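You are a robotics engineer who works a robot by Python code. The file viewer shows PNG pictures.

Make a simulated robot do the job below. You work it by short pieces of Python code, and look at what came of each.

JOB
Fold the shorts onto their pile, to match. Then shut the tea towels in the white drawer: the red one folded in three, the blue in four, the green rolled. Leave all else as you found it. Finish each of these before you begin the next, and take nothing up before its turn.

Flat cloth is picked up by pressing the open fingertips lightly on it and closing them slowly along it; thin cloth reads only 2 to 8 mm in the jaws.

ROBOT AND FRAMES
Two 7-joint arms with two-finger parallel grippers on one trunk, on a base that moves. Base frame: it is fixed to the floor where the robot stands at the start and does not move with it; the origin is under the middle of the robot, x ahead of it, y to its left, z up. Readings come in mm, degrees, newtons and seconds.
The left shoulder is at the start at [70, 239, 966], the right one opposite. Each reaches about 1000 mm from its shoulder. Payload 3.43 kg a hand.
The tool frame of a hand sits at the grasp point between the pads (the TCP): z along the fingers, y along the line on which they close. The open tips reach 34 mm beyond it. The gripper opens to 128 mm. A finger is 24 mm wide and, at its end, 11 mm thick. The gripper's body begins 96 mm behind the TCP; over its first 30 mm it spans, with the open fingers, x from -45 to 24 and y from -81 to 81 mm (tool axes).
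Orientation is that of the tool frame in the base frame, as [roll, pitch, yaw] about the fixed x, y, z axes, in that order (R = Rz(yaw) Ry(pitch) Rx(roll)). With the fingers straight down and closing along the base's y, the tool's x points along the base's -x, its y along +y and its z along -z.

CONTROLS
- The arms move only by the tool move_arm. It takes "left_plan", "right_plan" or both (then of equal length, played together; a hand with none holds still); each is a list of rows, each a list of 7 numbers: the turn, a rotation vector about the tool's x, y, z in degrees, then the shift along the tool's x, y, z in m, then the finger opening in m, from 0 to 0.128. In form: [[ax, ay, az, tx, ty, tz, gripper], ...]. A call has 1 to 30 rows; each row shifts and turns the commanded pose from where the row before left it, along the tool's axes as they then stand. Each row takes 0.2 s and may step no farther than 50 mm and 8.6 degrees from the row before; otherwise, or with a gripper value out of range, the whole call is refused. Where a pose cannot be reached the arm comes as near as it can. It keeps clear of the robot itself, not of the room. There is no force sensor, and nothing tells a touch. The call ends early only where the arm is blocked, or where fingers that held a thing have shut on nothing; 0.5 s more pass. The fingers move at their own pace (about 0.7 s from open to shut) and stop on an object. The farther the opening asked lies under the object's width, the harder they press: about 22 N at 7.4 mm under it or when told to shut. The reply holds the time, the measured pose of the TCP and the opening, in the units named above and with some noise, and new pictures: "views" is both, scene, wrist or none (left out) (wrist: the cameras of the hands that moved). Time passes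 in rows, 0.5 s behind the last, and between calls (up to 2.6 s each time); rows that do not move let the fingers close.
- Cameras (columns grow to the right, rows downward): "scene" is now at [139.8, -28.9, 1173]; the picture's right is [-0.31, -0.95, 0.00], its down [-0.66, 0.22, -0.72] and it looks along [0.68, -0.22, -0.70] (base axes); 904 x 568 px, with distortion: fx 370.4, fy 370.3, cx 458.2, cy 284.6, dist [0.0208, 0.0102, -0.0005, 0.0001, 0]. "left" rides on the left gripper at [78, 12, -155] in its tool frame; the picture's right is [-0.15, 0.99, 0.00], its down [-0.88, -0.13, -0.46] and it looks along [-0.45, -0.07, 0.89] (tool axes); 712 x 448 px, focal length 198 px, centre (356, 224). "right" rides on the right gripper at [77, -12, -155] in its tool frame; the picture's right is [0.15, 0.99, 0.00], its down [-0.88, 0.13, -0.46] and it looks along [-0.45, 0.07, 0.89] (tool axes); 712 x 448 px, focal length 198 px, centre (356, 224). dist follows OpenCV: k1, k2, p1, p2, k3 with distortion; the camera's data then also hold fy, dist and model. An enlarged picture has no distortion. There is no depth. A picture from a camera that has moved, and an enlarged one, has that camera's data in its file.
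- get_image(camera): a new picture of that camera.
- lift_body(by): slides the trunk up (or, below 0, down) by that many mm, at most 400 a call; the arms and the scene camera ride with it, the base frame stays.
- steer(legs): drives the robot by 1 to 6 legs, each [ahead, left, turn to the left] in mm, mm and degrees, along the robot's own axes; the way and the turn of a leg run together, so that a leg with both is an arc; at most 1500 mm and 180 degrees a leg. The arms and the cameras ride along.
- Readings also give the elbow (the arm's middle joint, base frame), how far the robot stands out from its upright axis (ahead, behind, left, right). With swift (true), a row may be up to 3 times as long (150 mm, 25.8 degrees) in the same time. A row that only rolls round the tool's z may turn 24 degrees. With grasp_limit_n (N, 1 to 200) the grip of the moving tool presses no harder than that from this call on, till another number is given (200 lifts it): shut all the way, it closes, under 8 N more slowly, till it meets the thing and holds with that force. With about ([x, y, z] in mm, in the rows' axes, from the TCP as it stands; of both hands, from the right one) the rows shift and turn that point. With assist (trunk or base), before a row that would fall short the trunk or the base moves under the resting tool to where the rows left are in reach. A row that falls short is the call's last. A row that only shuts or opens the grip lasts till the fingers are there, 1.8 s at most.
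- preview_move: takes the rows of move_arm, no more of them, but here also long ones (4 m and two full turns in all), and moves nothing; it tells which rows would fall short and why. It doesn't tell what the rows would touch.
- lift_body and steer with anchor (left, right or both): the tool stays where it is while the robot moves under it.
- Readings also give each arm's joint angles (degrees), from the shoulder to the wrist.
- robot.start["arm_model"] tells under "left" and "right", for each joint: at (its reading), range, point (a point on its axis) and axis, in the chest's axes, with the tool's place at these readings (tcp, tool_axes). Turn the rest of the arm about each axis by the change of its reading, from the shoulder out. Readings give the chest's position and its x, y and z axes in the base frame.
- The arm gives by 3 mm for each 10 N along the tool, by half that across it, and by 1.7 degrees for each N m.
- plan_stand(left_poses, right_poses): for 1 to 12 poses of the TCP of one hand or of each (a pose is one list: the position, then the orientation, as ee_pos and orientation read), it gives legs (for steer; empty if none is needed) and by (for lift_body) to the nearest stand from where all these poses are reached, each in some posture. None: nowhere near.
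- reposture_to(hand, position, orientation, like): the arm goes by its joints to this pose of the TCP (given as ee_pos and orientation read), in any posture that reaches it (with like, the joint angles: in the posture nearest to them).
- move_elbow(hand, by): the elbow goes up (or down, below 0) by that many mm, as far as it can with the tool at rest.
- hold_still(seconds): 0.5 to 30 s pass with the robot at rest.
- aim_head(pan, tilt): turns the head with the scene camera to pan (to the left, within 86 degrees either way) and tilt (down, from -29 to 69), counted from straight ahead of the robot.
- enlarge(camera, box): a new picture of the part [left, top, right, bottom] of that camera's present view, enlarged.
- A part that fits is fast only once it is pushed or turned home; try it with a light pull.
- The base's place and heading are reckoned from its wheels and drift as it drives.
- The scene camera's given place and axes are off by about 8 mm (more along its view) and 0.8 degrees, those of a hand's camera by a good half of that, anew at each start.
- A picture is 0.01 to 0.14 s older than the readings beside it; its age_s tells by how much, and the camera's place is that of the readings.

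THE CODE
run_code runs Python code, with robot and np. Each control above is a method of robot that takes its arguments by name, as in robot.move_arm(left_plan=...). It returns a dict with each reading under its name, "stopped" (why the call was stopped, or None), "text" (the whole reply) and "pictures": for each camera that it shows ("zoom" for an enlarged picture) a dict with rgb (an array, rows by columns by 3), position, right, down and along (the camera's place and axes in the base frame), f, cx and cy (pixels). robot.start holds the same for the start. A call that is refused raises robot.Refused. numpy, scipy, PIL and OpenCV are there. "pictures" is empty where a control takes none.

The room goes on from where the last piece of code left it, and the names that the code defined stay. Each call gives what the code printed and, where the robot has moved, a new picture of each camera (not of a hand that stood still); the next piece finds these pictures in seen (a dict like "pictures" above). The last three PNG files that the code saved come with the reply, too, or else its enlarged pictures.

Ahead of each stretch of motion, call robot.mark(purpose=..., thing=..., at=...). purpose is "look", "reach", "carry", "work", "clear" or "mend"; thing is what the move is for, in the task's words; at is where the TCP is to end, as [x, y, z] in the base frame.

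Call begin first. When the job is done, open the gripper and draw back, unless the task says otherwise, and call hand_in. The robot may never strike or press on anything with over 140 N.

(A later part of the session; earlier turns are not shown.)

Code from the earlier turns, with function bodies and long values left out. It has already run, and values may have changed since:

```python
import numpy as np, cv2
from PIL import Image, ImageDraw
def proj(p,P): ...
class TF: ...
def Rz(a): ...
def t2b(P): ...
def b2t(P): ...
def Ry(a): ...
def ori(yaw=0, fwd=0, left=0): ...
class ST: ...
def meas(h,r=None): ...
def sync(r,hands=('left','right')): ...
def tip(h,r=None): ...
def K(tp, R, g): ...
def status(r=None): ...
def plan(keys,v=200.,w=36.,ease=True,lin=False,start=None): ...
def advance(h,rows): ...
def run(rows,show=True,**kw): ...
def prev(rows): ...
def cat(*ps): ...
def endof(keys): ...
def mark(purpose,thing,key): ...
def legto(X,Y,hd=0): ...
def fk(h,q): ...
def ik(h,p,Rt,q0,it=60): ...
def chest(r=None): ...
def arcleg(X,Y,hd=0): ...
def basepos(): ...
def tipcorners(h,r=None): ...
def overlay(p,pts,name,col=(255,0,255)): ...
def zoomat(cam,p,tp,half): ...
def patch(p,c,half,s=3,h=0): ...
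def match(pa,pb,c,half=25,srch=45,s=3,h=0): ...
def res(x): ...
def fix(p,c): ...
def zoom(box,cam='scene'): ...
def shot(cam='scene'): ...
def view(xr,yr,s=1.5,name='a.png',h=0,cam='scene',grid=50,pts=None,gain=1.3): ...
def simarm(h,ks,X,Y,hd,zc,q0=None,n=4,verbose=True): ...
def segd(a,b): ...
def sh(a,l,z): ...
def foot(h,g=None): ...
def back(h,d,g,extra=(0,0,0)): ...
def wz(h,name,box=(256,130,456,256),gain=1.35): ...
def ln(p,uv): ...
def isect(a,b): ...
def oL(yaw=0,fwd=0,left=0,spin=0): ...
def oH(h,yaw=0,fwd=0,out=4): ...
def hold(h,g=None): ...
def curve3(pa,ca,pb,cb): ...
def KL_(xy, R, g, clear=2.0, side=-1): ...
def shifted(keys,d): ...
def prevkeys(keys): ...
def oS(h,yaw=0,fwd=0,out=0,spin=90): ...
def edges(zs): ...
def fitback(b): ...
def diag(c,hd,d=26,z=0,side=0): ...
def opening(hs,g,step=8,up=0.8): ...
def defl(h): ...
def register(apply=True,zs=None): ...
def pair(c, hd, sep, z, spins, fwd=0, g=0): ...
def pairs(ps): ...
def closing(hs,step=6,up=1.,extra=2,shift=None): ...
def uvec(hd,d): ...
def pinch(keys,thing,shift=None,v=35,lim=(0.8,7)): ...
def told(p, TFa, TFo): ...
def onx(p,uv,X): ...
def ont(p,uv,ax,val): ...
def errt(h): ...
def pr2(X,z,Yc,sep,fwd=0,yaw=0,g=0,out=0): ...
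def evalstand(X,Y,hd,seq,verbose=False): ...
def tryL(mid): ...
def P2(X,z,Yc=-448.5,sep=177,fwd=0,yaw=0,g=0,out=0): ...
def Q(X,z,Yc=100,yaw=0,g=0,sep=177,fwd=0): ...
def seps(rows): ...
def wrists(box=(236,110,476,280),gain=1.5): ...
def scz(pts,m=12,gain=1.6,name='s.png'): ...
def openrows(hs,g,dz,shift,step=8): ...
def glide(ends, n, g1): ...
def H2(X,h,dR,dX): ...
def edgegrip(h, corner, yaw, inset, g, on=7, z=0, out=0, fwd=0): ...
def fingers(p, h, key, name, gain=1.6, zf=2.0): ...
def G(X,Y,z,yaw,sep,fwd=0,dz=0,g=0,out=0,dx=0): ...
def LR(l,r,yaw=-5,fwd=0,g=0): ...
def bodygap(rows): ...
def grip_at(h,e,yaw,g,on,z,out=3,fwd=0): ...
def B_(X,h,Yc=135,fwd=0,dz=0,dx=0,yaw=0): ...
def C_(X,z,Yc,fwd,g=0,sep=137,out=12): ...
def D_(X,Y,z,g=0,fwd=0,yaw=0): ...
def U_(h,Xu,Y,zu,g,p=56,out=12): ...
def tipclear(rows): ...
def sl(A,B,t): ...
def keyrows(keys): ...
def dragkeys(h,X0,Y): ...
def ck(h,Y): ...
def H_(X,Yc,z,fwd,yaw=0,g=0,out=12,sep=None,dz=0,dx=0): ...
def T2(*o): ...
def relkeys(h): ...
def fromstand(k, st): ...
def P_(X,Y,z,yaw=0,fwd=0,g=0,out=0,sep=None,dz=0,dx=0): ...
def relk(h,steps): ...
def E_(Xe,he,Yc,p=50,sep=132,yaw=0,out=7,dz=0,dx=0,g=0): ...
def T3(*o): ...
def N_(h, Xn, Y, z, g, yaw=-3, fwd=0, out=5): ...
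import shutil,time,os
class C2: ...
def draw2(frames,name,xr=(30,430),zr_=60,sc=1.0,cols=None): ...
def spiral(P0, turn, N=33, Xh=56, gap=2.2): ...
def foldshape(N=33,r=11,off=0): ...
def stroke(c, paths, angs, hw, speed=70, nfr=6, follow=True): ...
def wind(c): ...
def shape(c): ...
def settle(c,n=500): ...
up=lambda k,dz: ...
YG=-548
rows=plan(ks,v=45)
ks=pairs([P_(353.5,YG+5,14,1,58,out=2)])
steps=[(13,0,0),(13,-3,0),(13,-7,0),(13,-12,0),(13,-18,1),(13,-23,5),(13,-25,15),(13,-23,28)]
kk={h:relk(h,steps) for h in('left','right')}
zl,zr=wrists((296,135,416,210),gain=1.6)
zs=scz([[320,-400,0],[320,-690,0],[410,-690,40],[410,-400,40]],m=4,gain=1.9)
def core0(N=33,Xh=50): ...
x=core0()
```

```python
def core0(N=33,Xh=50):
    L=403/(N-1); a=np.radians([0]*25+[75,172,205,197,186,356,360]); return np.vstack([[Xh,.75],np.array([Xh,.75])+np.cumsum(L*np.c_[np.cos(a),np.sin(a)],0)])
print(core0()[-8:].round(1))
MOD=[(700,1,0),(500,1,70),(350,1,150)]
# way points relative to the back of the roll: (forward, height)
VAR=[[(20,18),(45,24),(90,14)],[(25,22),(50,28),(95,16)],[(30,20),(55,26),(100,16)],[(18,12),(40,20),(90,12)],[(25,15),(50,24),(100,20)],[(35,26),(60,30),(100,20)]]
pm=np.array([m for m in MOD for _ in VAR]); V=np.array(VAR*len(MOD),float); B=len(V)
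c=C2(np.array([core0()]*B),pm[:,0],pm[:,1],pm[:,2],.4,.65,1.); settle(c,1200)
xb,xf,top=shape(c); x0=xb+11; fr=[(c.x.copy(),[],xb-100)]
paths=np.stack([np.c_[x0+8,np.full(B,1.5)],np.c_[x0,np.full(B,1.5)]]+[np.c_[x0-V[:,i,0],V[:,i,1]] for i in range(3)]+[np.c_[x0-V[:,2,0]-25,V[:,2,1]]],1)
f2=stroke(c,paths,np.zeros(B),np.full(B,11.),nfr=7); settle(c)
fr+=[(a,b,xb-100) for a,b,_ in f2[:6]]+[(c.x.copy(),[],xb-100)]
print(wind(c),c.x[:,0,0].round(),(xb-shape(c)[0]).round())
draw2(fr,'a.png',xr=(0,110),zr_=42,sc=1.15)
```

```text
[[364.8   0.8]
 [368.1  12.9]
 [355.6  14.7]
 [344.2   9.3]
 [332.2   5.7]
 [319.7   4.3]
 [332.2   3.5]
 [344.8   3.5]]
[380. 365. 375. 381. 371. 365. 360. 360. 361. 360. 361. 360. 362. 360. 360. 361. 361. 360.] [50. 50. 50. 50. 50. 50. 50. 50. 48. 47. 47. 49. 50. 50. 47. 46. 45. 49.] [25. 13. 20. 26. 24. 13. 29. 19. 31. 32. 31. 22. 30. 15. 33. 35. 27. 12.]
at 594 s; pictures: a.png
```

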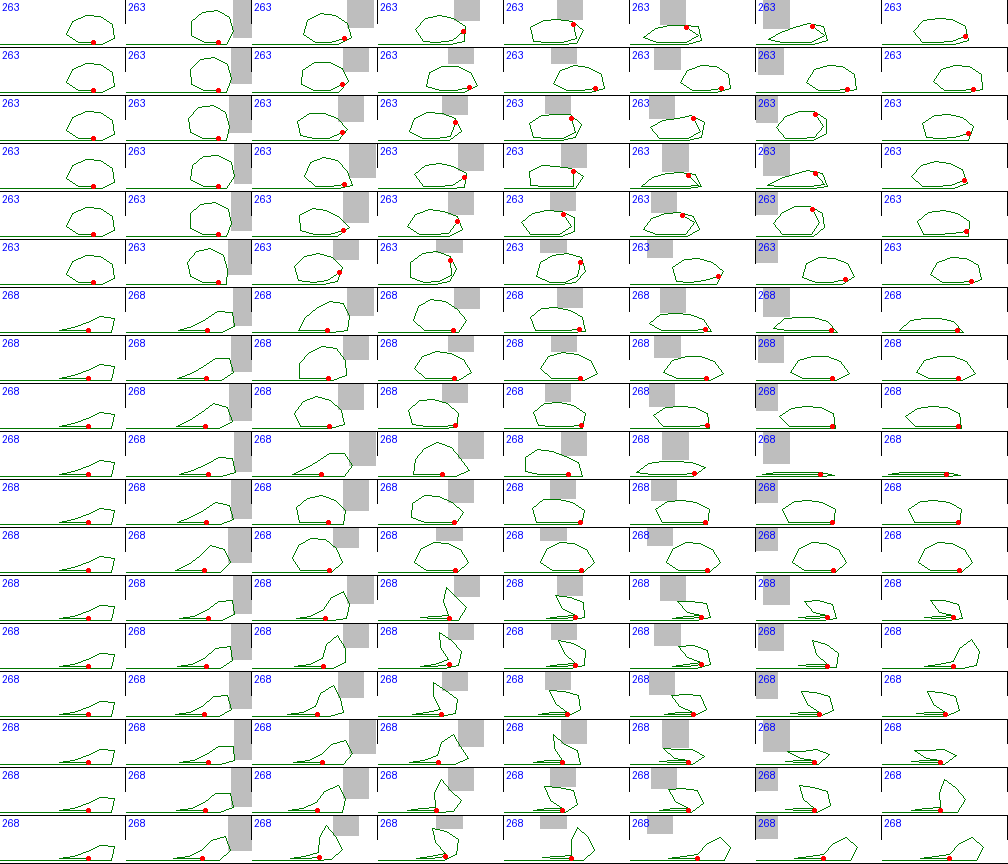

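```python
rng=np.random.default_rng(1)
MOD=[(600,1,30),(500,1,80),(400,1,120)]
VAR=np.array([[f1,h1,f2,h2,f3,p] for p in(-12,0,20) for f1,h1,f2,h2,f3 in((22,16,45,23,70),(30,16,55,25,80),(30,21,60,26,85),(24,12,48,20,70),(38,20,65,27,85),(20,18,40,22,90))],float)
pm=np.array([m for m in MOD for _ in VAR]); V=np.vstack([VAR]*len(MOD)); B=len(V)
c=C2(np.array([core0()]*B),pm[:,0],pm[:,1],pm[:,2],.4,.65,1.); settle(c,900)
FR=[(c.x.copy(),[],shape(c)[0]-70)]; log=[]
def one(c,V,it):
    B=c.B; xb,xf,top=shape(c); a=np.radians(V[:,5]); gr=1+.035*it
    x0=xb+11*np.cos(a)+np.maximum(0,9*np.tan(a)); z0=1.5+11*abs(np.sin(a)); dz=11*np.sin(a)
    paths=np.stack([np.c_[x0+6,z0],np.c_[x0,z0],np.c_[x0-V[:,0]*gr,V[:,1]*gr+dz],np.c_[x0-V[:,2]*gr,V[:,3]*gr+abs(dz)],np.c_[x0-V[:,4]*gr,V[:,3]*gr+abs(dz)],np.c_[x0-V[:,4]*gr-5,V[:,3]*gr+abs(dz)+15]],1)
    stroke(c,paths,a,np.full(B,11.),speed=75); settle(c,350)
t=time.time()
for it in range(6):
    one(c,V,it); FR.append((c.x.copy(),[],shape(c)[0]-70))
print(time.time()-t)
xb,xf,top=shape(c); w=wind(c)
for i,v in enumerate(VAR): print(v.astype(int),[(int(w[j]),int(c.x[j,0,0]),int(xb[j]-xf[j]),int(top[j])) for j in range(i,B,len(VAR))])
```

```text
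44.076515913009644
[ 22  16  45  23  70 -12] [(360, 49, 48, 7), (361, 49, 37, 8), (466, 46, 52, 28)]
[ 30  16  55  25  80 -12] [(360, 49, 46, 13), (360, 48, 47, 12), (360, 32, 75, 15)]
[ 30  21  60  26  85 -12] [(360, 49, 47, 9), (700, 46, 51, 28), (368, 49, 48, 13)]
[ 24  12  48  20  70 -12] [(360, 44, 47, 13), (360, 46, 48, 10), (360, 30, 37, 14)]
[ 38  20  65  27  85 -12] [(360, 49, 46, 13), (360, 49, 47, 12), (540, 37, 50, 14)]
[ 20  18  40  22  90 -12] [(360, 49, 47, 11), (569, 49, 61, 21), (542, 49, 61, 11)]
[22 16 45 23 70  0] [(540, 48, 46, 13), (896, 42, 54, 25), (939, 36, 53, 25)]
[30 16 55 25 80  0] [(360, 46, 47, 11), (734, 31, 54, 24), (795, 30, 61, 24)]
[30 21 60 26 85  0] [(360, 49, 46, 13), (882, 34, 51, 28), (540, 33, 53, 26)]
[24 12 48 20 70  0] [(539, 28, 60, 14), (751, 0, 58, 21), (539, 6, 65, 23)]
[38 20 65 27 85  0] [(360, 46, 47, 11), (540, 33, 60, 16), (542, 36, 60, 15)]
[20 18 40 22 90  0] [(1069, 43, 46, 28), (742, 44, 57, 23), (1107, 43, 45, 26)]
[22 16 45 23 70 20] [(1073, 48, 44, 29), (728, 49, 55, 26), (1017, 49, 57, 27)]
[30 16 55 25 80 20] [(881, 44, 52, 27), (870, 43, 56, 28), (542, 33, 55, 24)]
[30 21 60 26 85 20] [(360, 49, 45, 14), (734, 45, 54, 27), (892, 44, 56, 28)]
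[24 12 48 20 70 20] [(725, 37, 65, 19), (363, 43, 48, 11), (683, 25, 63, 21)]
[38 20 65 27 85 20] [(740, 42, 57, 23), (746, 40, 56, 23), (361, 43, 61, 12)]
[20 18 40 22 90 20] [(954, 49, 46, 28), (924, 49, 54, 25), (1087, 45, 44, 27)]
at 594 s; pictures: none, as the robot has not moved
```

```python
YR_=-542; PS=18
def S_(Xe,he,**k):
    k.setdefault('sep',136); k.setdefault('out',6); return E_(Xe,he,k.pop('Yc',YR_),k.pop('p',PS),**k)
xb=387
ks=pairs([S_(375,46,p=38,sep=170,out=4),S_(xb+16,24,p=21),S_(xb+9,4)])
ks2=pairs([S_(xb+2,4),S_(xb-17,19),S_(xb-37,23)])
rows=cat(plan(ks,v=130),plan(ks2,v=45,start=endof(ks))); print(bodygap(rows)); pv=prev(rows)
if 'every row' in pv['text'] and bodygap(rows)>25:
    mark('work','green tea towel',ks2['left'][-1]); r=run(rows)
    zl,zr=wrists((296,105,446,225),gain=1.6); zs=scz([[300,-400,0],[300,-690,0],[400,-690,40],[400,-400,40]],m=4,gain=1.9)
```

```text
40.0
14 rows: every row is in reach
t 597.6 stopped None base [114.8, -616.4, -18.6] chest z 1244.4
left tip [ 360.89 -474.47   26.68] dir [0.31, -0.1, -0.94] g 0.0 err [ 0.14 -0.56  0.24] elb [  88.88 -206.42  438.  ] q [  85.2   18.1 -115.4   76.2   75.3  -49.   -22.7]
right tip [ 360.62 -610.51   27.16] dir [0.31, 0.1, -0.95] g 0.0 err [-0.07 -0.53  0.74] elb [  71.89 -897.99  370.  ] q [ 74.1  18.8 -94.8  74.9  64.  -62.3 -28.2]
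at 598 s; pictures: scene, right, left, w.png, z.png, s.png
```

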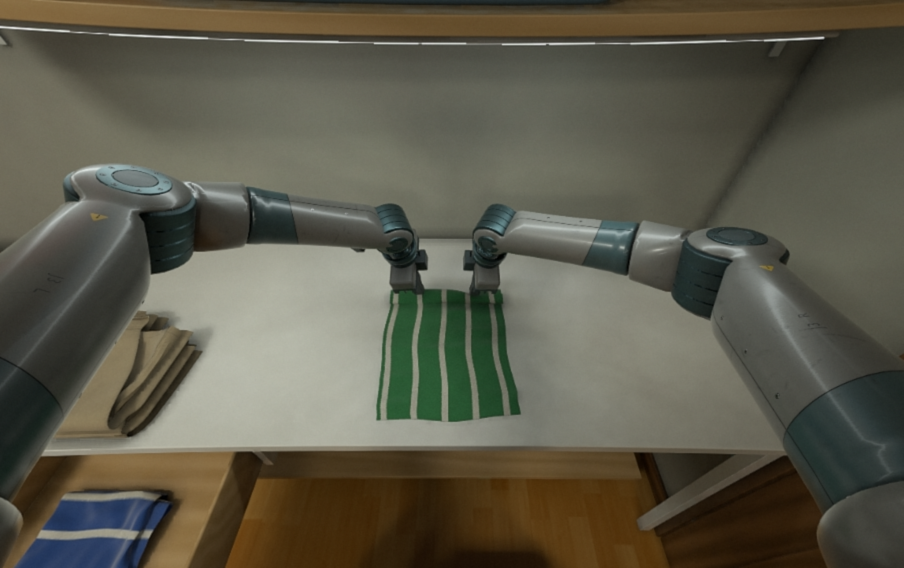

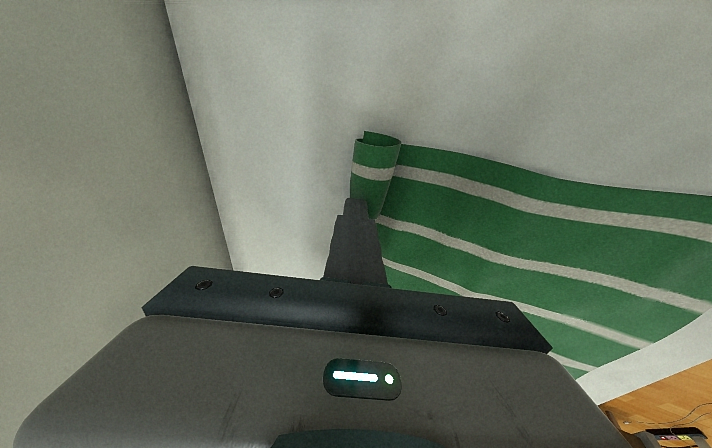

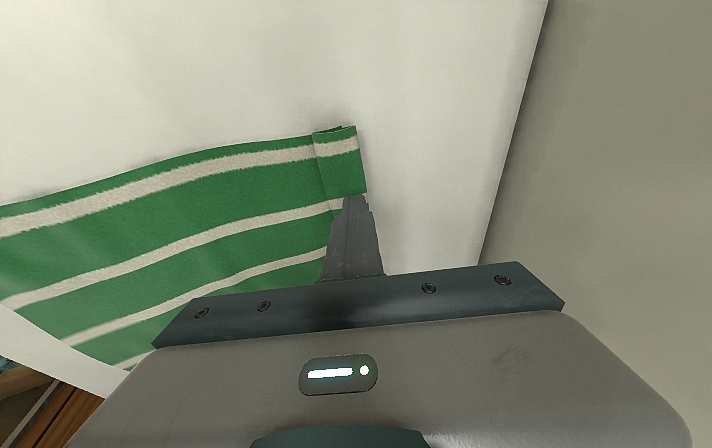

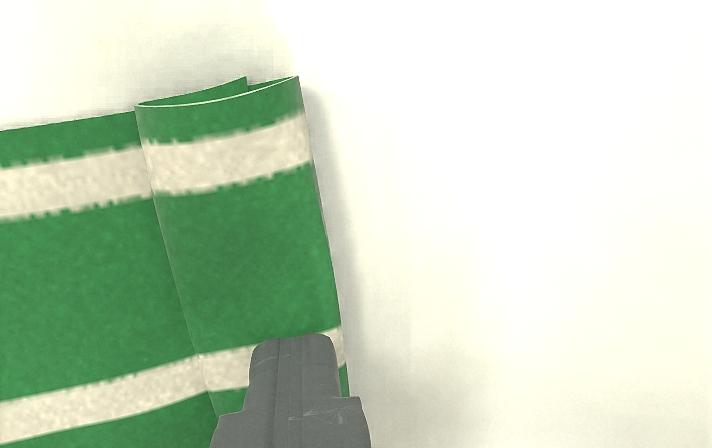

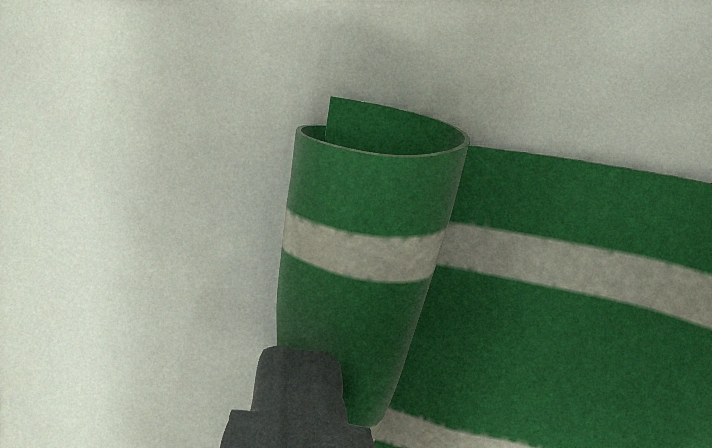

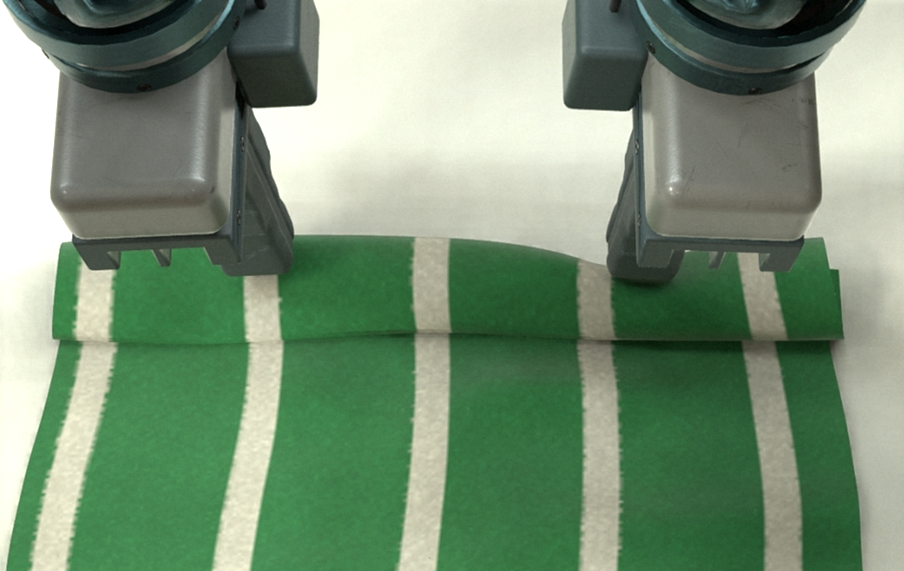

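```python
print('L back',ont(zl,(299,77),2,5).round(),'front',ont(zl,(135,105),2,6).round(),'hem',ont(zl,(247,77),2,3).round())
print('R back',ont(zr,(298,132),2,9).round(),'front',ont(zr,(469,143),2,10).round(),'hem',ont(zr,(331,97),2,4).round())
print('R top',[ont(zr,uv,1,y).round().tolist() for uv,y in(((330,149),-674),((390,157),-677),((440,153),-679))])
def stroke2(c,Xn,far,speed=70,nfr=6):
    # near finger's inner tip edge pinned at Xn; far: B x K x 2 way points of the far finger's inner tip edge
    B=c.B; seg=np.linalg.norm(np.diff(far,axis=1),axis=2).max(0); tt=np.r_[0,np.cumsum(seg/speed)]; n=int(tt[-1]/c.dt); fr=[]; hw=np.full(B,5.5); prv=None
    for i in range(n):
        t=i*c.dt; j=min(np.searchsorted(tt,t,side='right')-1,len(seg)-1); p=far[:,j]+(far[:,j+1]-far[:,j])*(t-tt[j])/(tt[j+1]-tt[j])
        a=np.zeros(B)
        for _ in range(3):
            zn=.75+11*np.sin(a)+max(0,3-i*.02); a=np.maximum(0,np.arctan2(p[:,1]-zn,p[:,0]-Xn))
        ex=np.c_[np.cos(a),np.sin(a)]; cf=p+5.5*ex; cn=np.c_[Xn,zn]-5.5*ex
        vf=np.zeros((B,2)) if prv is None else (cf-prv)/c.dt; prv=cf
        fg=[(cf,a,hw,vf),(cn,a,hw,np.zeros((B,2)))]; c.step(fg)
        if i%(n//nfr)==n//nfr-1: fr.append((c.x.copy(),fg,Xn-20))
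    return fr
MOD=[(600,1,30),(500,1,80),(400,1,120)]
VAR=np.array([[d,f1,h1,f2,h2] for d,f1,h1,f2,h2 in((45,25,10,60,24),(45,30,8,65,18),(45,20,14,70,26),(60,30,10,80,22),(60,40,10,85,26),(45,25,12,75,30))],float)
pm=np.array([m for m in MOD for _ in VAR]); V=np.vstack([VAR]*len(MOD)); B=len(V)
c=C2(np.array([spiral(108,1.05)]*B),pm[:,0],pm[:,1],pm[:,2],.4,.65,1.); settle(c,900)
def one2(c,V):
    B=c.B; xb,xf,top=shape(c); far=np.stack([np.c_[xb+5,np.full(B,2.)],np.c_[xb,np.full(B,2.)],np.c_[xb-V[:,1],V[:,2]],np.c_[xb-V[:,3],V[:,4]]],1)
    f=stroke2(c,xf-V[:,0],far); settle(c,450); return f+[(c.x.copy(),[],xf-V[:,0]-20)],(xb-shape(c)[0]).round()
f,adv=one2(c,V); print(adv,wind(c),c.x[:,0,0].round()); draw2(f,'a.png',xr=(0,125),zr_=44,sc=1.12)
```

```text
L back [ 381. -405.    5.] front [ 339. -404.    6.] hem [ 368. -403.    3.]
R back [ 374. -672.    9.] front [ 331. -678.   10.] hem [ 368. -681.    4.]
R top [[358.0, -674.0, 32.0], [343.0, -677.0, 42.0], [334.0, -679.0, 37.0]]
[37. 38. 42. 25. 18. 30. 29. 28. 35. 27. 27. 43. 20. 27. 31. 25. 27. 30.] [468. 400. 508. 369. 360. 436. 443. 360. 481. 379. 360. 504. 379. 360. 470. 376. 360. 457.] [55. 51. 56. 55. 53. 55. 56. 55. 56. 56. 56. 56. 56. 55. 56. 56. 56. 56.]
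at 598 s; pictures: a.png
```

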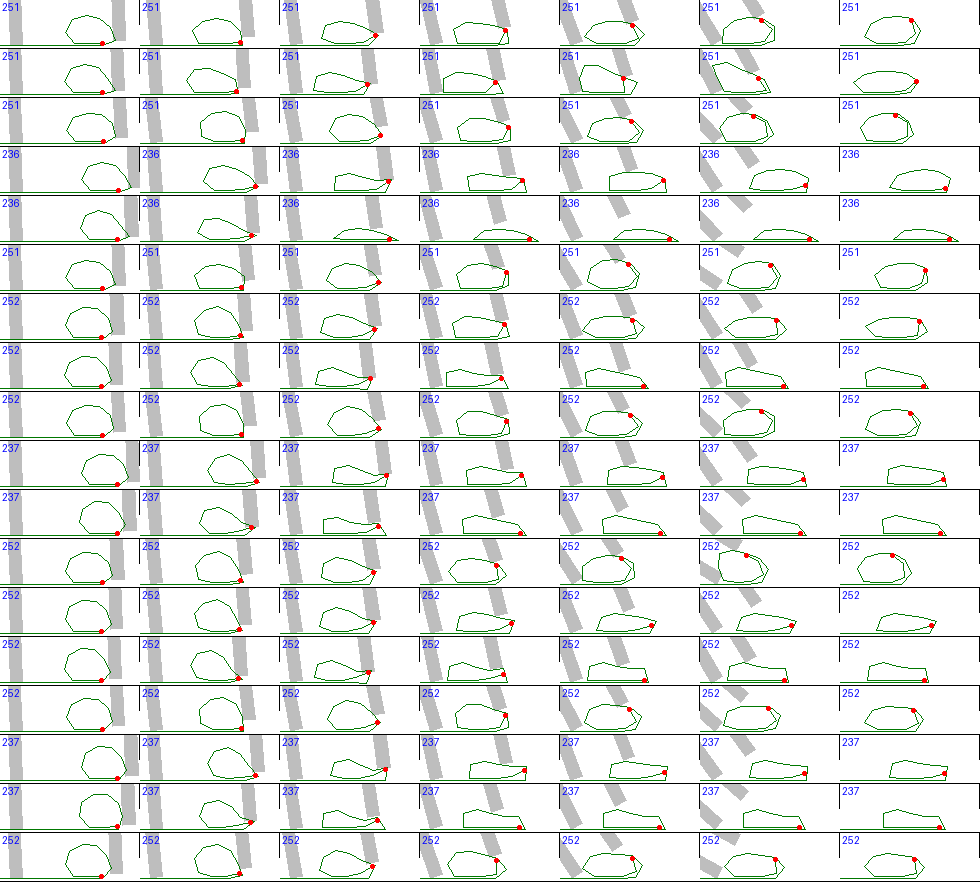

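```python
def one3(c,V,it):
    B=c.B; xb,xf,top=shape(c); gr=1+.03*it
    far=np.stack([np.c_[xb+5,np.full(B,2.)],np.c_[xb,np.full(B,2.)],np.c_[xb-V[:,1]*gr,V[:,2]*gr],np.c_[xb-V[:,3]*gr,V[:,4]*gr],np.c_[xb-V[:,5]*gr,V[:,6]*gr]],1)
    stroke2(c,xb-V[:,0],far,speed=80); settle(c,350)
VAR=np.array([[115,*v] for v in((20,14,45,22,80,24),(20,17,45,24,80,26),(16,16,40,22,85,20),(20,20,45,27,85,24),(24,16,55,27,85,29),(14,12,35,20,85,22),(20,17,45,22,88,17),(26,21,55,30,88,26),(18,20,38,25,88,21),(22,14,50,25,80,32))],float)
pm=np.array([m for m in MOD for _ in VAR]); V=np.vstack([VAR]*len(MOD)); B=len(V)
c=C2(np.array([spiral(108,1.02)]*B),pm[:,0],pm[:,1],pm[:,2],.4,.65,1.); settle(c,900); t=time.time()
FR=[(c.x.copy(),[],shape(c)[0]-70)]
for it in range(5):
    one3(c,V,it); FR.append((c.x.copy(),[],shape(c)[0]-70))
print(time.time()-t); xb,xf,top=shape(c); w=wind(c)
for i,v in enumerate(VAR): print(v.astype(int),[(int(w[j]),int(xb[j]),int(xb[j]-xf[j]),int(top[j])) for j in range(i,B,len(VAR))])
```

```text
22.733836889266968
[115  20  14  45  22  80  24] [(540, 282, 58, 17), (717, 234, 59, 24), (904, 214, 54, 25)]
[115  20  17  45  24  80  26] [(926, 192, 49, 27), (1009, 190, 48, 28), (1012, 191, 48, 28)]
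[115  16  16  40  22  85  20] [(540, 307, 46, 12), (1077, 168, 50, 24), (1053, 176, 55, 23)]
[115  20  20  45  27  85  24] [(559, 294, 51, 14), (849, 227, 48, 29), (874, 227, 47, 28)]
[115  24  16  55  27  85  29] [(360, 345, 47, 12), (694, 237, 60, 27), (798, 238, 53, 26)]
[115  14  12  35  20  85  22] [(935, 176, 53, 25), (1028, 176, 55, 24), (1034, 177, 53, 24)]
[115  20  17  45  22  88  17] [(540, 307, 46, 12), (1080, 160, 55, 24), (1050, 175, 56, 22)]
[115  26  21  55  30  88  26] [(712, 254, 50, 27), (709, 253, 50, 28), (706, 260, 52, 27)]
[115  18  20  38  25  88  21] [(722, 266, 48, 26), (885, 227, 48, 27), (967, 223, 48, 26)]
[115  22  14  50  25  80  32] [(360, 345, 48, 7), (742, 235, 56, 24), (814, 232, 55, 25)]
at 598 s; pictures: none, as the robot has not moved
```

```python
YH={'left':YR_+68,'right':YR_-68}
def F_(h,Fx,Fz,a,g,yaw=0,out=5):
    # Fx,Fz: the inner tip edge of the far finger
    e=np.array([np.cos(np.radians(a)),0,np.sin(np.radians(a))]); return K(np.array([Fx,YH[h],Fz])-e*g/2,oS(h,yaw,a,out),g)
def pin(h,Xn,Fx,Fz,press=2.2):
    a=0
    for _ in range(4): zn=4+11*np.sin(a); a=max(np.radians(1.3),np.arctan2(Fz-zn,Fx-Xn))
    g=(Fx-Xn)/np.cos(a); return F_(h,Fx,4+11*np.sin(a)+g*np.sin(a)-press,np.degrees(a),g)
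def backs(z=10,show=True):
    # X of the roll's back beside each hand, from its own camera
    o={}
    for h,s in(('left',1),('right',-1)):
        zz=zoom((256,90,476,250),h); xs=np.arange(460,20,-1.); row=[]
        for dy in(24,40,56):
            uv=proj(zz,t2b(np.c_[xs,np.full(len(xs),YH[h]+s*dy),np.full(len(xs),z)])); ok=(uv[:,0]>0)&(uv[:,0]<711)&(uv[:,1]>0)&(uv[:,1]<447)
            px=zz['rgb'][np.clip(uv[:,1],0,447).astype(int),np.clip(uv[:,0],0,711).astype(int)].astype(float); gr=ok&(px[:,1]>1.35*px[:,0])&(px[:,1]>25)
            row.append(xs[gr][0] if gr.any() else np.nan)
        o[h]=row; Image.fromarray(np.clip(zz['rgb']*1.7,0,255).astype(np.uint8)).save('w.png' if s>0 else 'z.png'); globals()['zl' if s>0 else 'zr']=zz
    print(o); return o
ks={h:[F_(h,366,42,16,14),F_(h,392,44,9,112)] for h in YH}
rows=plan(ks,v=110); print(len(rows['left']),bodygap(rows)); r=run(rows); o=backs()
```

```text
3 35.0
t 598.8 stopped None base [114.7, -616.4, -18.6] chest z 1244.5
left tip [ 336.33 -474.96   36.27] dir [0.16, -0.09, -0.98] g 112.0 err [-0.8  -0.76  1.01] elb [  91.4  -214.02  445.  ] q [  86.1   17.1 -113.7   73.3   87.5  -55.8  -31. ]
right tip [ 336.91 -610.93   36.87] dir [0.16, 0.09, -0.98] g 112.0 err [-0.18 -0.96  1.61] elb [  76.01 -888.2   378.  ] q [ 75.2  17.5 -93.   71.8  73.5 -69.2 -33.4]
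{'left': [np.float64(381.0), np.float64(380.0), nan], 'right': [np.float64(376.0), np.float64(286.0), np.float64(378.0)]}
at 599 s; pictures: scene, right, left, w.png, z.png
```

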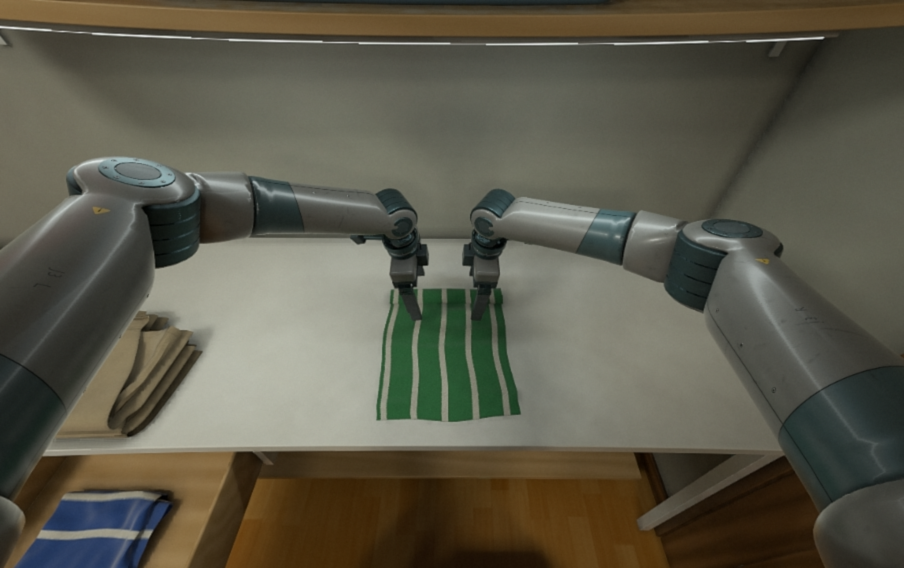

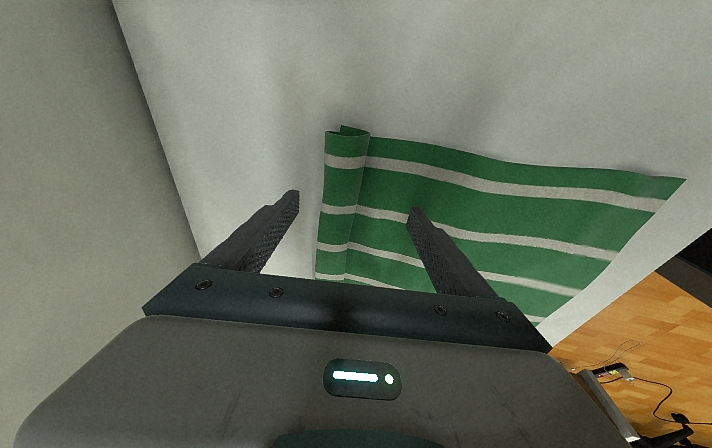

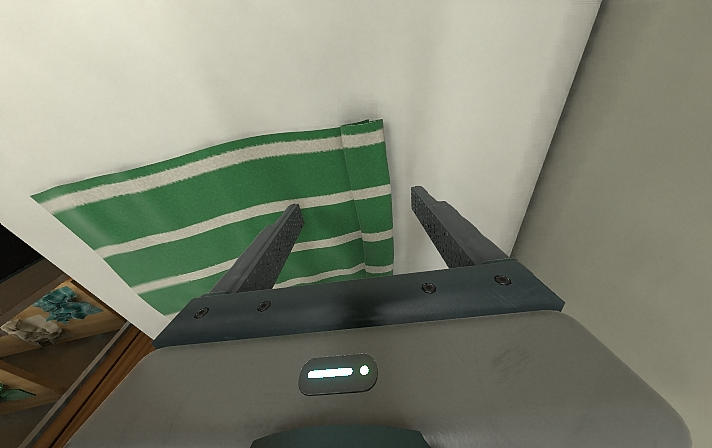

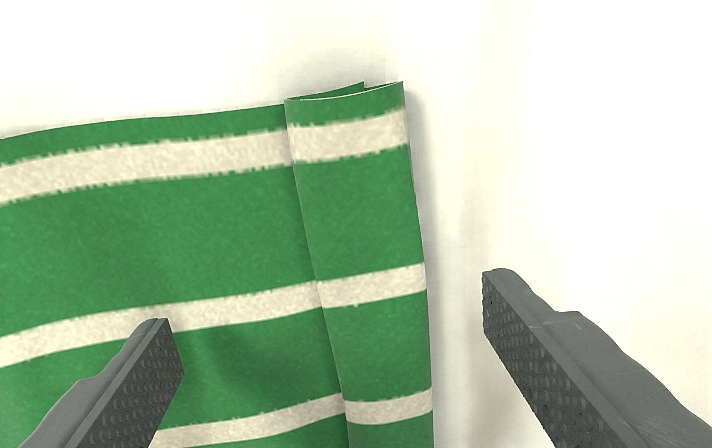

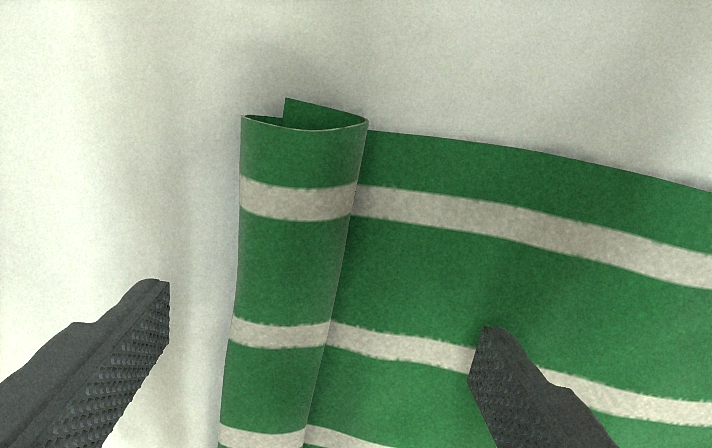

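```python
def rollstroke(xb,gr=1.,path=((0,3),(8,9),(17,16),(29,21),(42,24.5),(56,25),(70,25),(84,25)),D=112):
    kk={}
    for h in YH:
        x=xb[h]; Xn=x-D; k0=pin(h,Xn,x+7,0)
        kk[h]=[(k0[0]+[0,0,22],k0[1],k0[2]),(k0[0]+[0,0,8],k0[1],k0[2]),k0,k0]+[pin(h,Xn,x-f*gr,1.5+(z-1.5)*gr) for f,z in path]
    return kk
kk=rollstroke({'left':381,'right':376})
rows=keyrows(kk)
for k,rw in zip(kk['left'],rows['left']): print(b2t(k[0]+34*k[1][:,2]).round(1),round(k[2]),round(np.linalg.norm(rw[:3]),1))
print(bodygap(rows))
mark('work','green tea towel',kk['left'][-1]); r=run(rows)
zl,zr=wrists((296,105,446,225),gain=1.6); zs=scz([[260,-400,0],[260,-690,0],[400,-690,40],[400,-400,40]],m=4,gain=1.9)
```

```text
[ 328.5 -474.    25.4] 119 7.7
[ 328.5 -474.    11.4] 119 0.0
[ 328.5 -474.     3.4] 119 0.0
[ 328.5 -474.     3.4] 119 0.0
[ 325.  -474.     3.3] 112 0.0
[ 321.  -474.     4.5] 104 1.2
[ 316.5 -474.     8.4] 96 4.0
[ 310.5 -474.    11.3] 84 3.8
[ 304.  -474.    13.4] 72 4.0
[ 297.  -474.    13.9] 59 3.3
[ 290.  -474.    14.3] 45 4.4
[ 283.  -474.    14.9] 32 7.2
35.0
t 601.9 stopped None base [114.7, -616.4, -18.6] chest z 1244.1
left tip [ 282.91 -474.73   16.71] dir [0.48, -0.09, -0.87] g 31.5 err [-0.36 -0.69  1.77] elb [  78.17 -174.16  434.  ] q [  85.    22.5 -120.9  100.1   42.8  -54.7   11.1]
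right tip [ 277.94 -611.22   17.43] dir [0.49, 0.09, -0.87] g 31.5 err [-0.5  -1.06  2.47] elb [  49.38 -944.45  351.  ] q [  71.2   25.3 -100.6  100.    39.1  -66.7   -2.5]
at 602 s; pictures: scene, right, left, w.png, z.png, s.png
```

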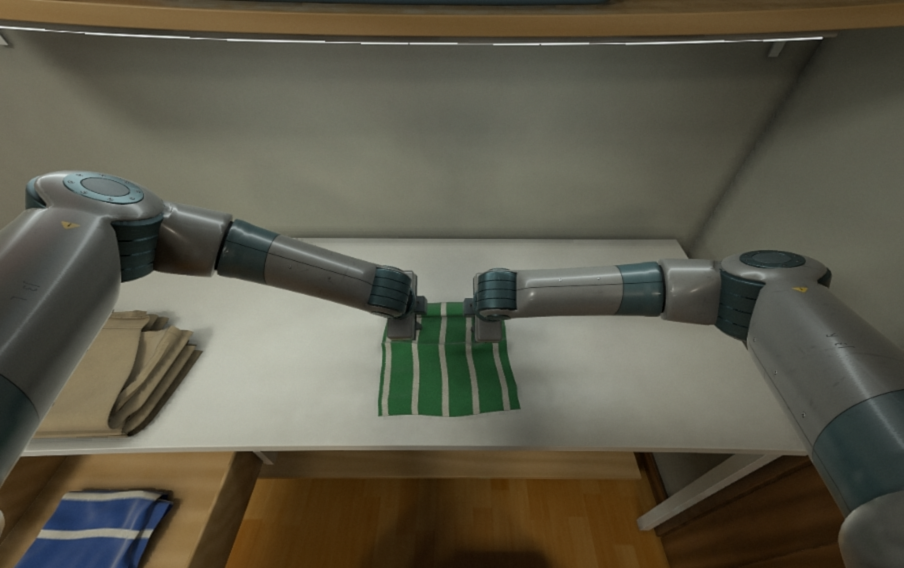

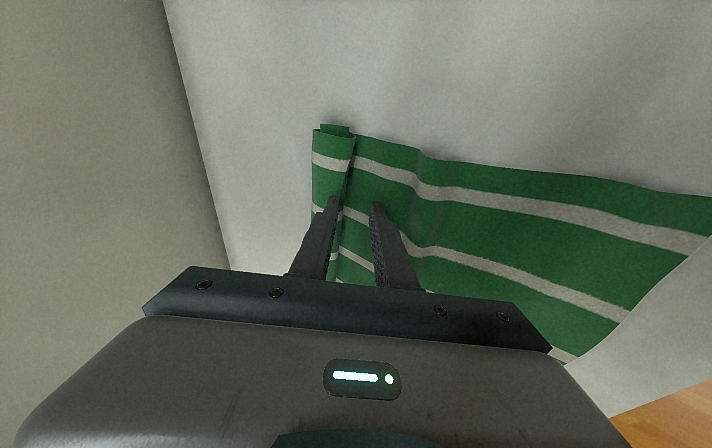

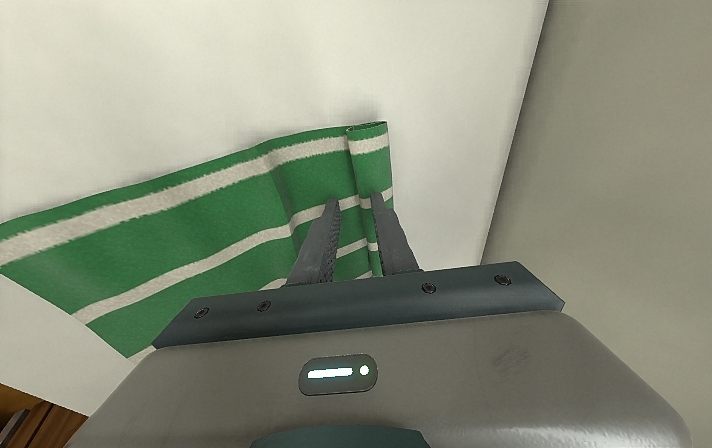

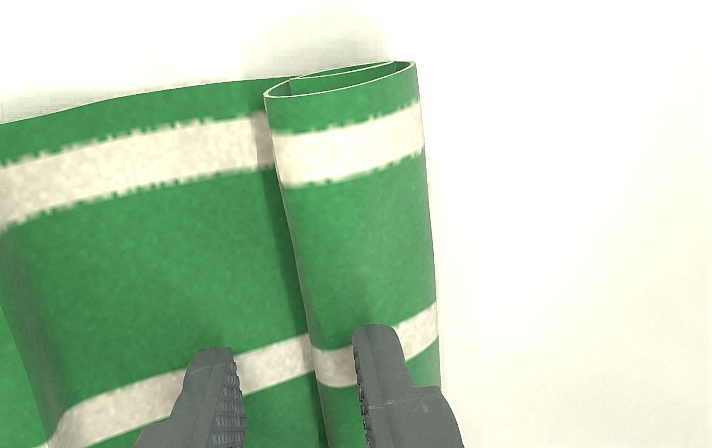

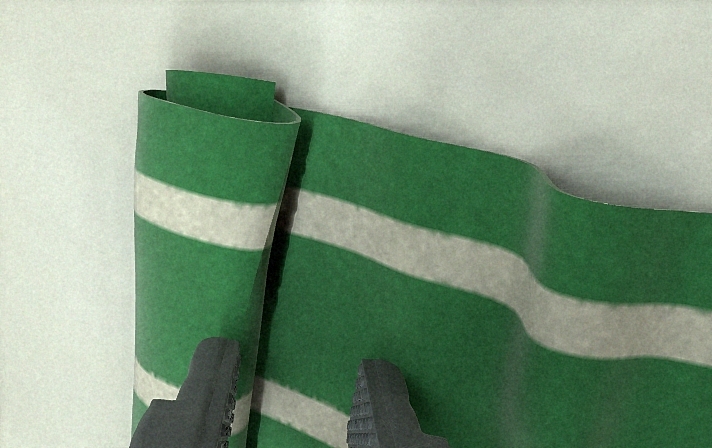

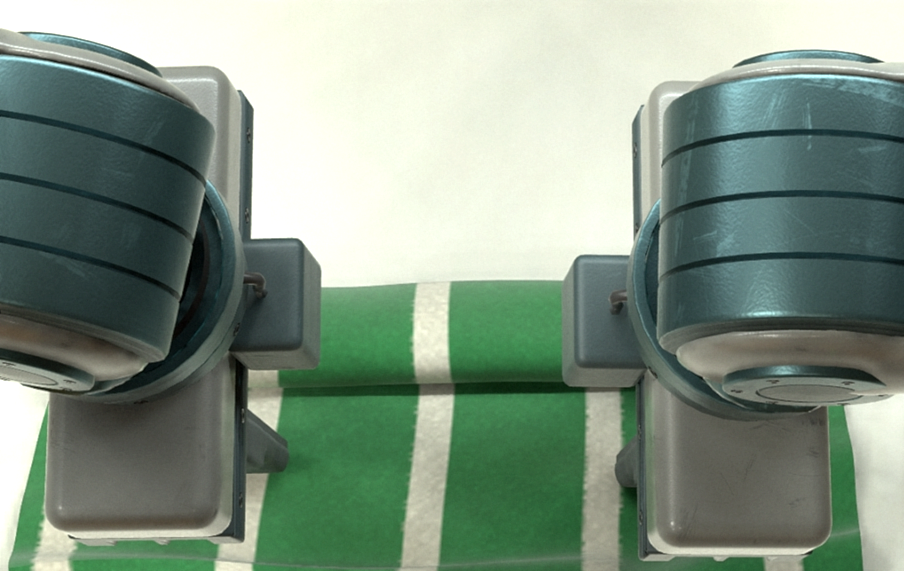

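```python
def shiftk(k,d): return (k[0]+Rz(TF.ang)@np.array(d,float),k[1],k[2])
def recover(kk,xbn,top=44,pull=0):
    out={}
    for h in YH:
        k=kk[h][-1]; ks=[]
        if pull: ks+=[shiftk(k,[pull/2,0,0]),shiftk(k,[pull,0,0])]
        F=b2t(k[0]+34*k[1][:,2])[0]+14+pull; a=np.degrees(np.arcsin(np.clip((Rz(-TF.ang)@k[1])[0,2],-1,1)))
        ks+=[shiftk(k,[pull,0,9]),F_(h,F+(xbn[h]+12-F)*.25,top,a-(a-9)/3,k[2]+20),F_(h,F+(xbn[h]+12-F)*.65,top+2,a-(a-9)*2/3,k[2]+50),F_(h,xbn[h]+12,top,9,112)]
        out[h]=ks
    return out
def lag(rows):
    # the jaws lead the arm by about a row: hand them each opening one row later
    for h in rows:
        g=[ST.g[h]/1000]+[r[6] for r in rows[h]]
        rows[h]=[r[:6]+[g[i]] for i,r in enumerate(rows[h])]+[[0.]*6+[g[-1]]]
    return rows
rk=recover(kk,{'left':345,'right':340},pull=8)
rows=keyrows(rk); print([round(np.linalg.norm(x[:3]),1) for x in rows['left']],[round(np.linalg.norm(x[3:6])*1000) for x in rows['left']])
r=run(rows); o=backs()
```

```text
[np.float64(0.0), np.float64(0.0), np.float64(0.0), np.float64(6.8), np.float64(6.6), np.float64(6.6)] [4, 4, 9, 14, 9, 6]
t 603.8 stopped None base [114.7, -616.4, -18.6] chest z 1244.5
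left tip [ 301.12 -474.38   36.26] dir [0.16, -0.09, -0.98] g 112.0 err [-0.78 -0.19  1.01] elb [  89.52 -202.    466.  ] q [  89.3   18.6 -118.9   82.2   85.8  -52.6  -22.9]
right tip [ 296.6  -610.85   36.56] dir [0.16, 0.08, -0.98] g 111.6 err [-0.42 -0.66  1.31] elb [  71.87 -910.64  385.  ] q [ 76.2  20.6 -96.2  81.9  71.9 -68.9 -25.3]
{'left': [np.float64(336.0), np.float64(335.0), np.float64(322.0)], 'right': [np.float64(336.0), np.float64(284.0), np.float64(336.0)]}
at 604 s; pictures: scene, right, left, w.png, z.png
```

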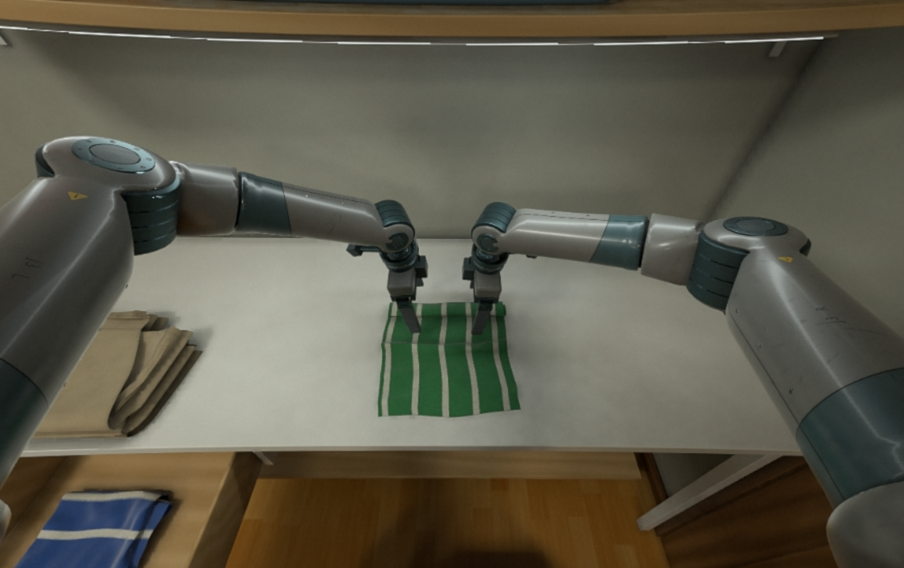

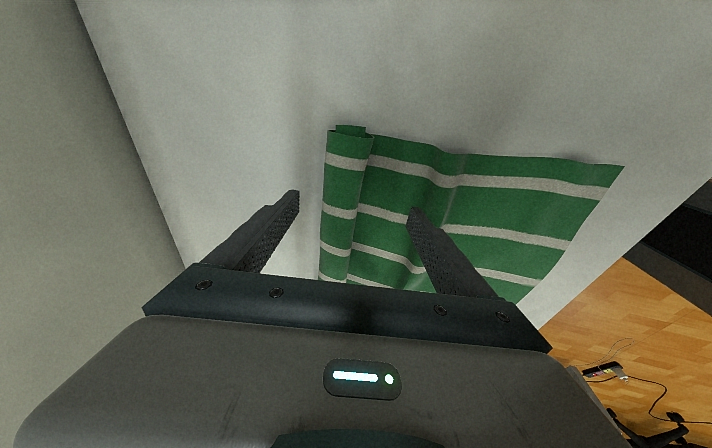

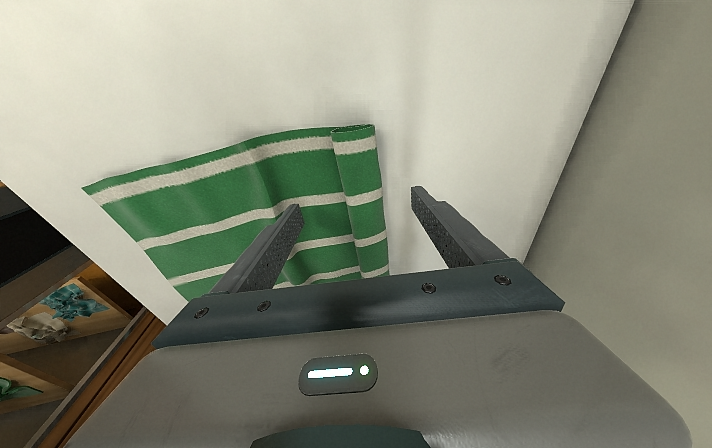

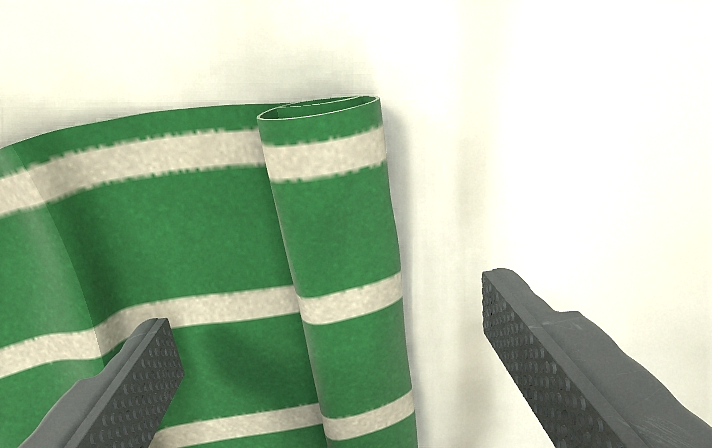

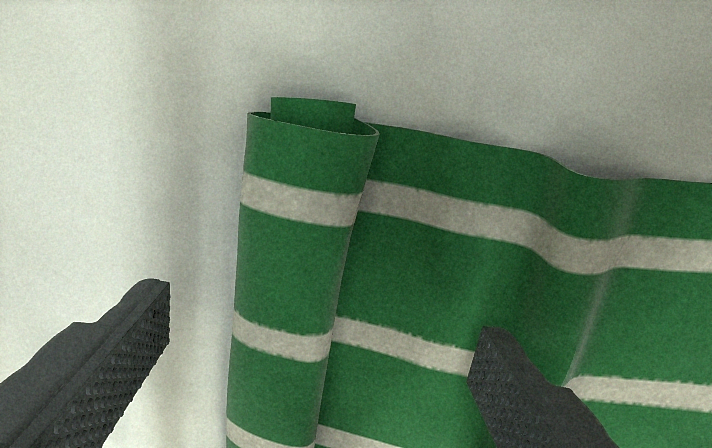

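```python
def cycle(xb,gr=1.,D=100,pull=0,adv=43,top=45,lift=True):
    kk={}; zz=lambda z:1.5+(z-1.5)*gr
    for h in YH:
        x=xb[h]; Xn=x-D; k0=pin(h,Xn,x+8,0); ks=[shiftk(k0,[0,0,22]),shiftk(k0,[0,0,7]),k0]
        if pull: ks+=[shiftk(k0,[pull/2,0,0]),shiftk(k0,[pull,0,0])]; x+=pull; Xn+=pull
        ks+=[pin(h,Xn,x-f*gr,zz(z)) for f,z in((0,3),(8,9),(17,16),(29,21),(42,24.5))]
        g=ks[-1][2]; a0=np.degrees(np.arcsin((Rz(-TF.ang)@ks[-1][1])[0,2])); a1=min(a0-5,np.degrees(np.arcsin((zz(25)-14)/(g+11))))
        ks+=[F_(h,x-50*gr,zz(25),max(a1,a0-8),g),F_(h,x-66*gr,zz(25),a1,g),F_(h,x-82*gr,zz(25),a1,g)]
        if lift:
            xn=x-adv; F=x-86*gr
            ks+=[F_(h,F,zz(25)+11,a1,g),F_(h,F+(xn+12-F)*.35,top*gr,(a1+6)/2,(g+108)/2),F_(h,xn+12,top*gr,6,108)]
        kk[h]=ks
    return kk
kk=cycle({'left':336,'right':336},gr=1.03,D=83,pull=9)
rows=lag(keyrows(kk))
for k,rw in zip(kk['left'],rows['left']): print(b2t(k[0]+34*k[1][:,2]).round(1),round(k[2]),round(np.linalg.norm(rw[:3]),1),round(np.linalg.norm(rw[3:6])*1000))
print(bodygap(rows))
```

```text
[ 298.5 -474.    25.1] 91 7.7 10
[ 298.5 -474.    10.1] 91 0.0 15
[ 298.5 -474.     3.1] 91 0.0 7
[ 303.  -474.     3.1] 91 0.0 5
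[ 307.5 -474.     3.1] 91 0.0 4
[ 303.5 -474.     3. ] 83 0.0 4
[ 299.4 -474.     4.7] 75 2.2 6
[ 294.7 -474.     8.9] 66 5.8 9
[ 288.6 -474.    12. ] 55 6.2 10
[ 281.9 -474.    14.5] 43 7.6 11
[ 272.6 -474.    20.2] 43 8.1 9
[ 255.9 -474.    21. ] 43 2.4 15
[ 239.5 -474.    21. ] 43 0.0 16
[ 235.3 -474.    32. ] 43 0.0 12
[ 239.3 -474.    40.3] 76 3.2 10
[ 260.3 -474.    40.7] 108 3.2 23
35.0
at 604 s; pictures: none, as the robot has not moved
```

```python
mark('work','green tea towel',kk['left'][-1]); r=run(rows); o=backs(); zs=scz([[160,-400,0],[160,-690,0],[340,-690,40],[340,-400,40]],m=4,gain=1.9)
```

```text
t 607.9 stopped None base [114.7, -616.4, -18.6] chest z 1247.4
left tip [ 259.77 -473.64   41.01] dir [0.11, -0.08, -0.99] g 107.8 err [-0.56  0.33  0.31] elb [  87.32 -192.19  479.  ] q [  90.8   19.9 -120.3   88.8   86.2  -53.4  -18.8]
right tip [ 260.65 -611.23   41.63] dir [0.11, 0.09, -0.99] g 107.8 err [-0.15 -1.28  0.91] elb [  69.64 -922.97  395.  ] q [ 77.3  22.2 -98.   87.4  74.3 -69.8 -22.3]
{'left': [np.float64(333.0), np.float64(334.0), np.float64(258.0)], 'right': [np.float64(335.0), np.float64(291.0), np.float64(338.0)]}
at 608 s; pictures: scene, right, left, w.png, z.png, s.png
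```

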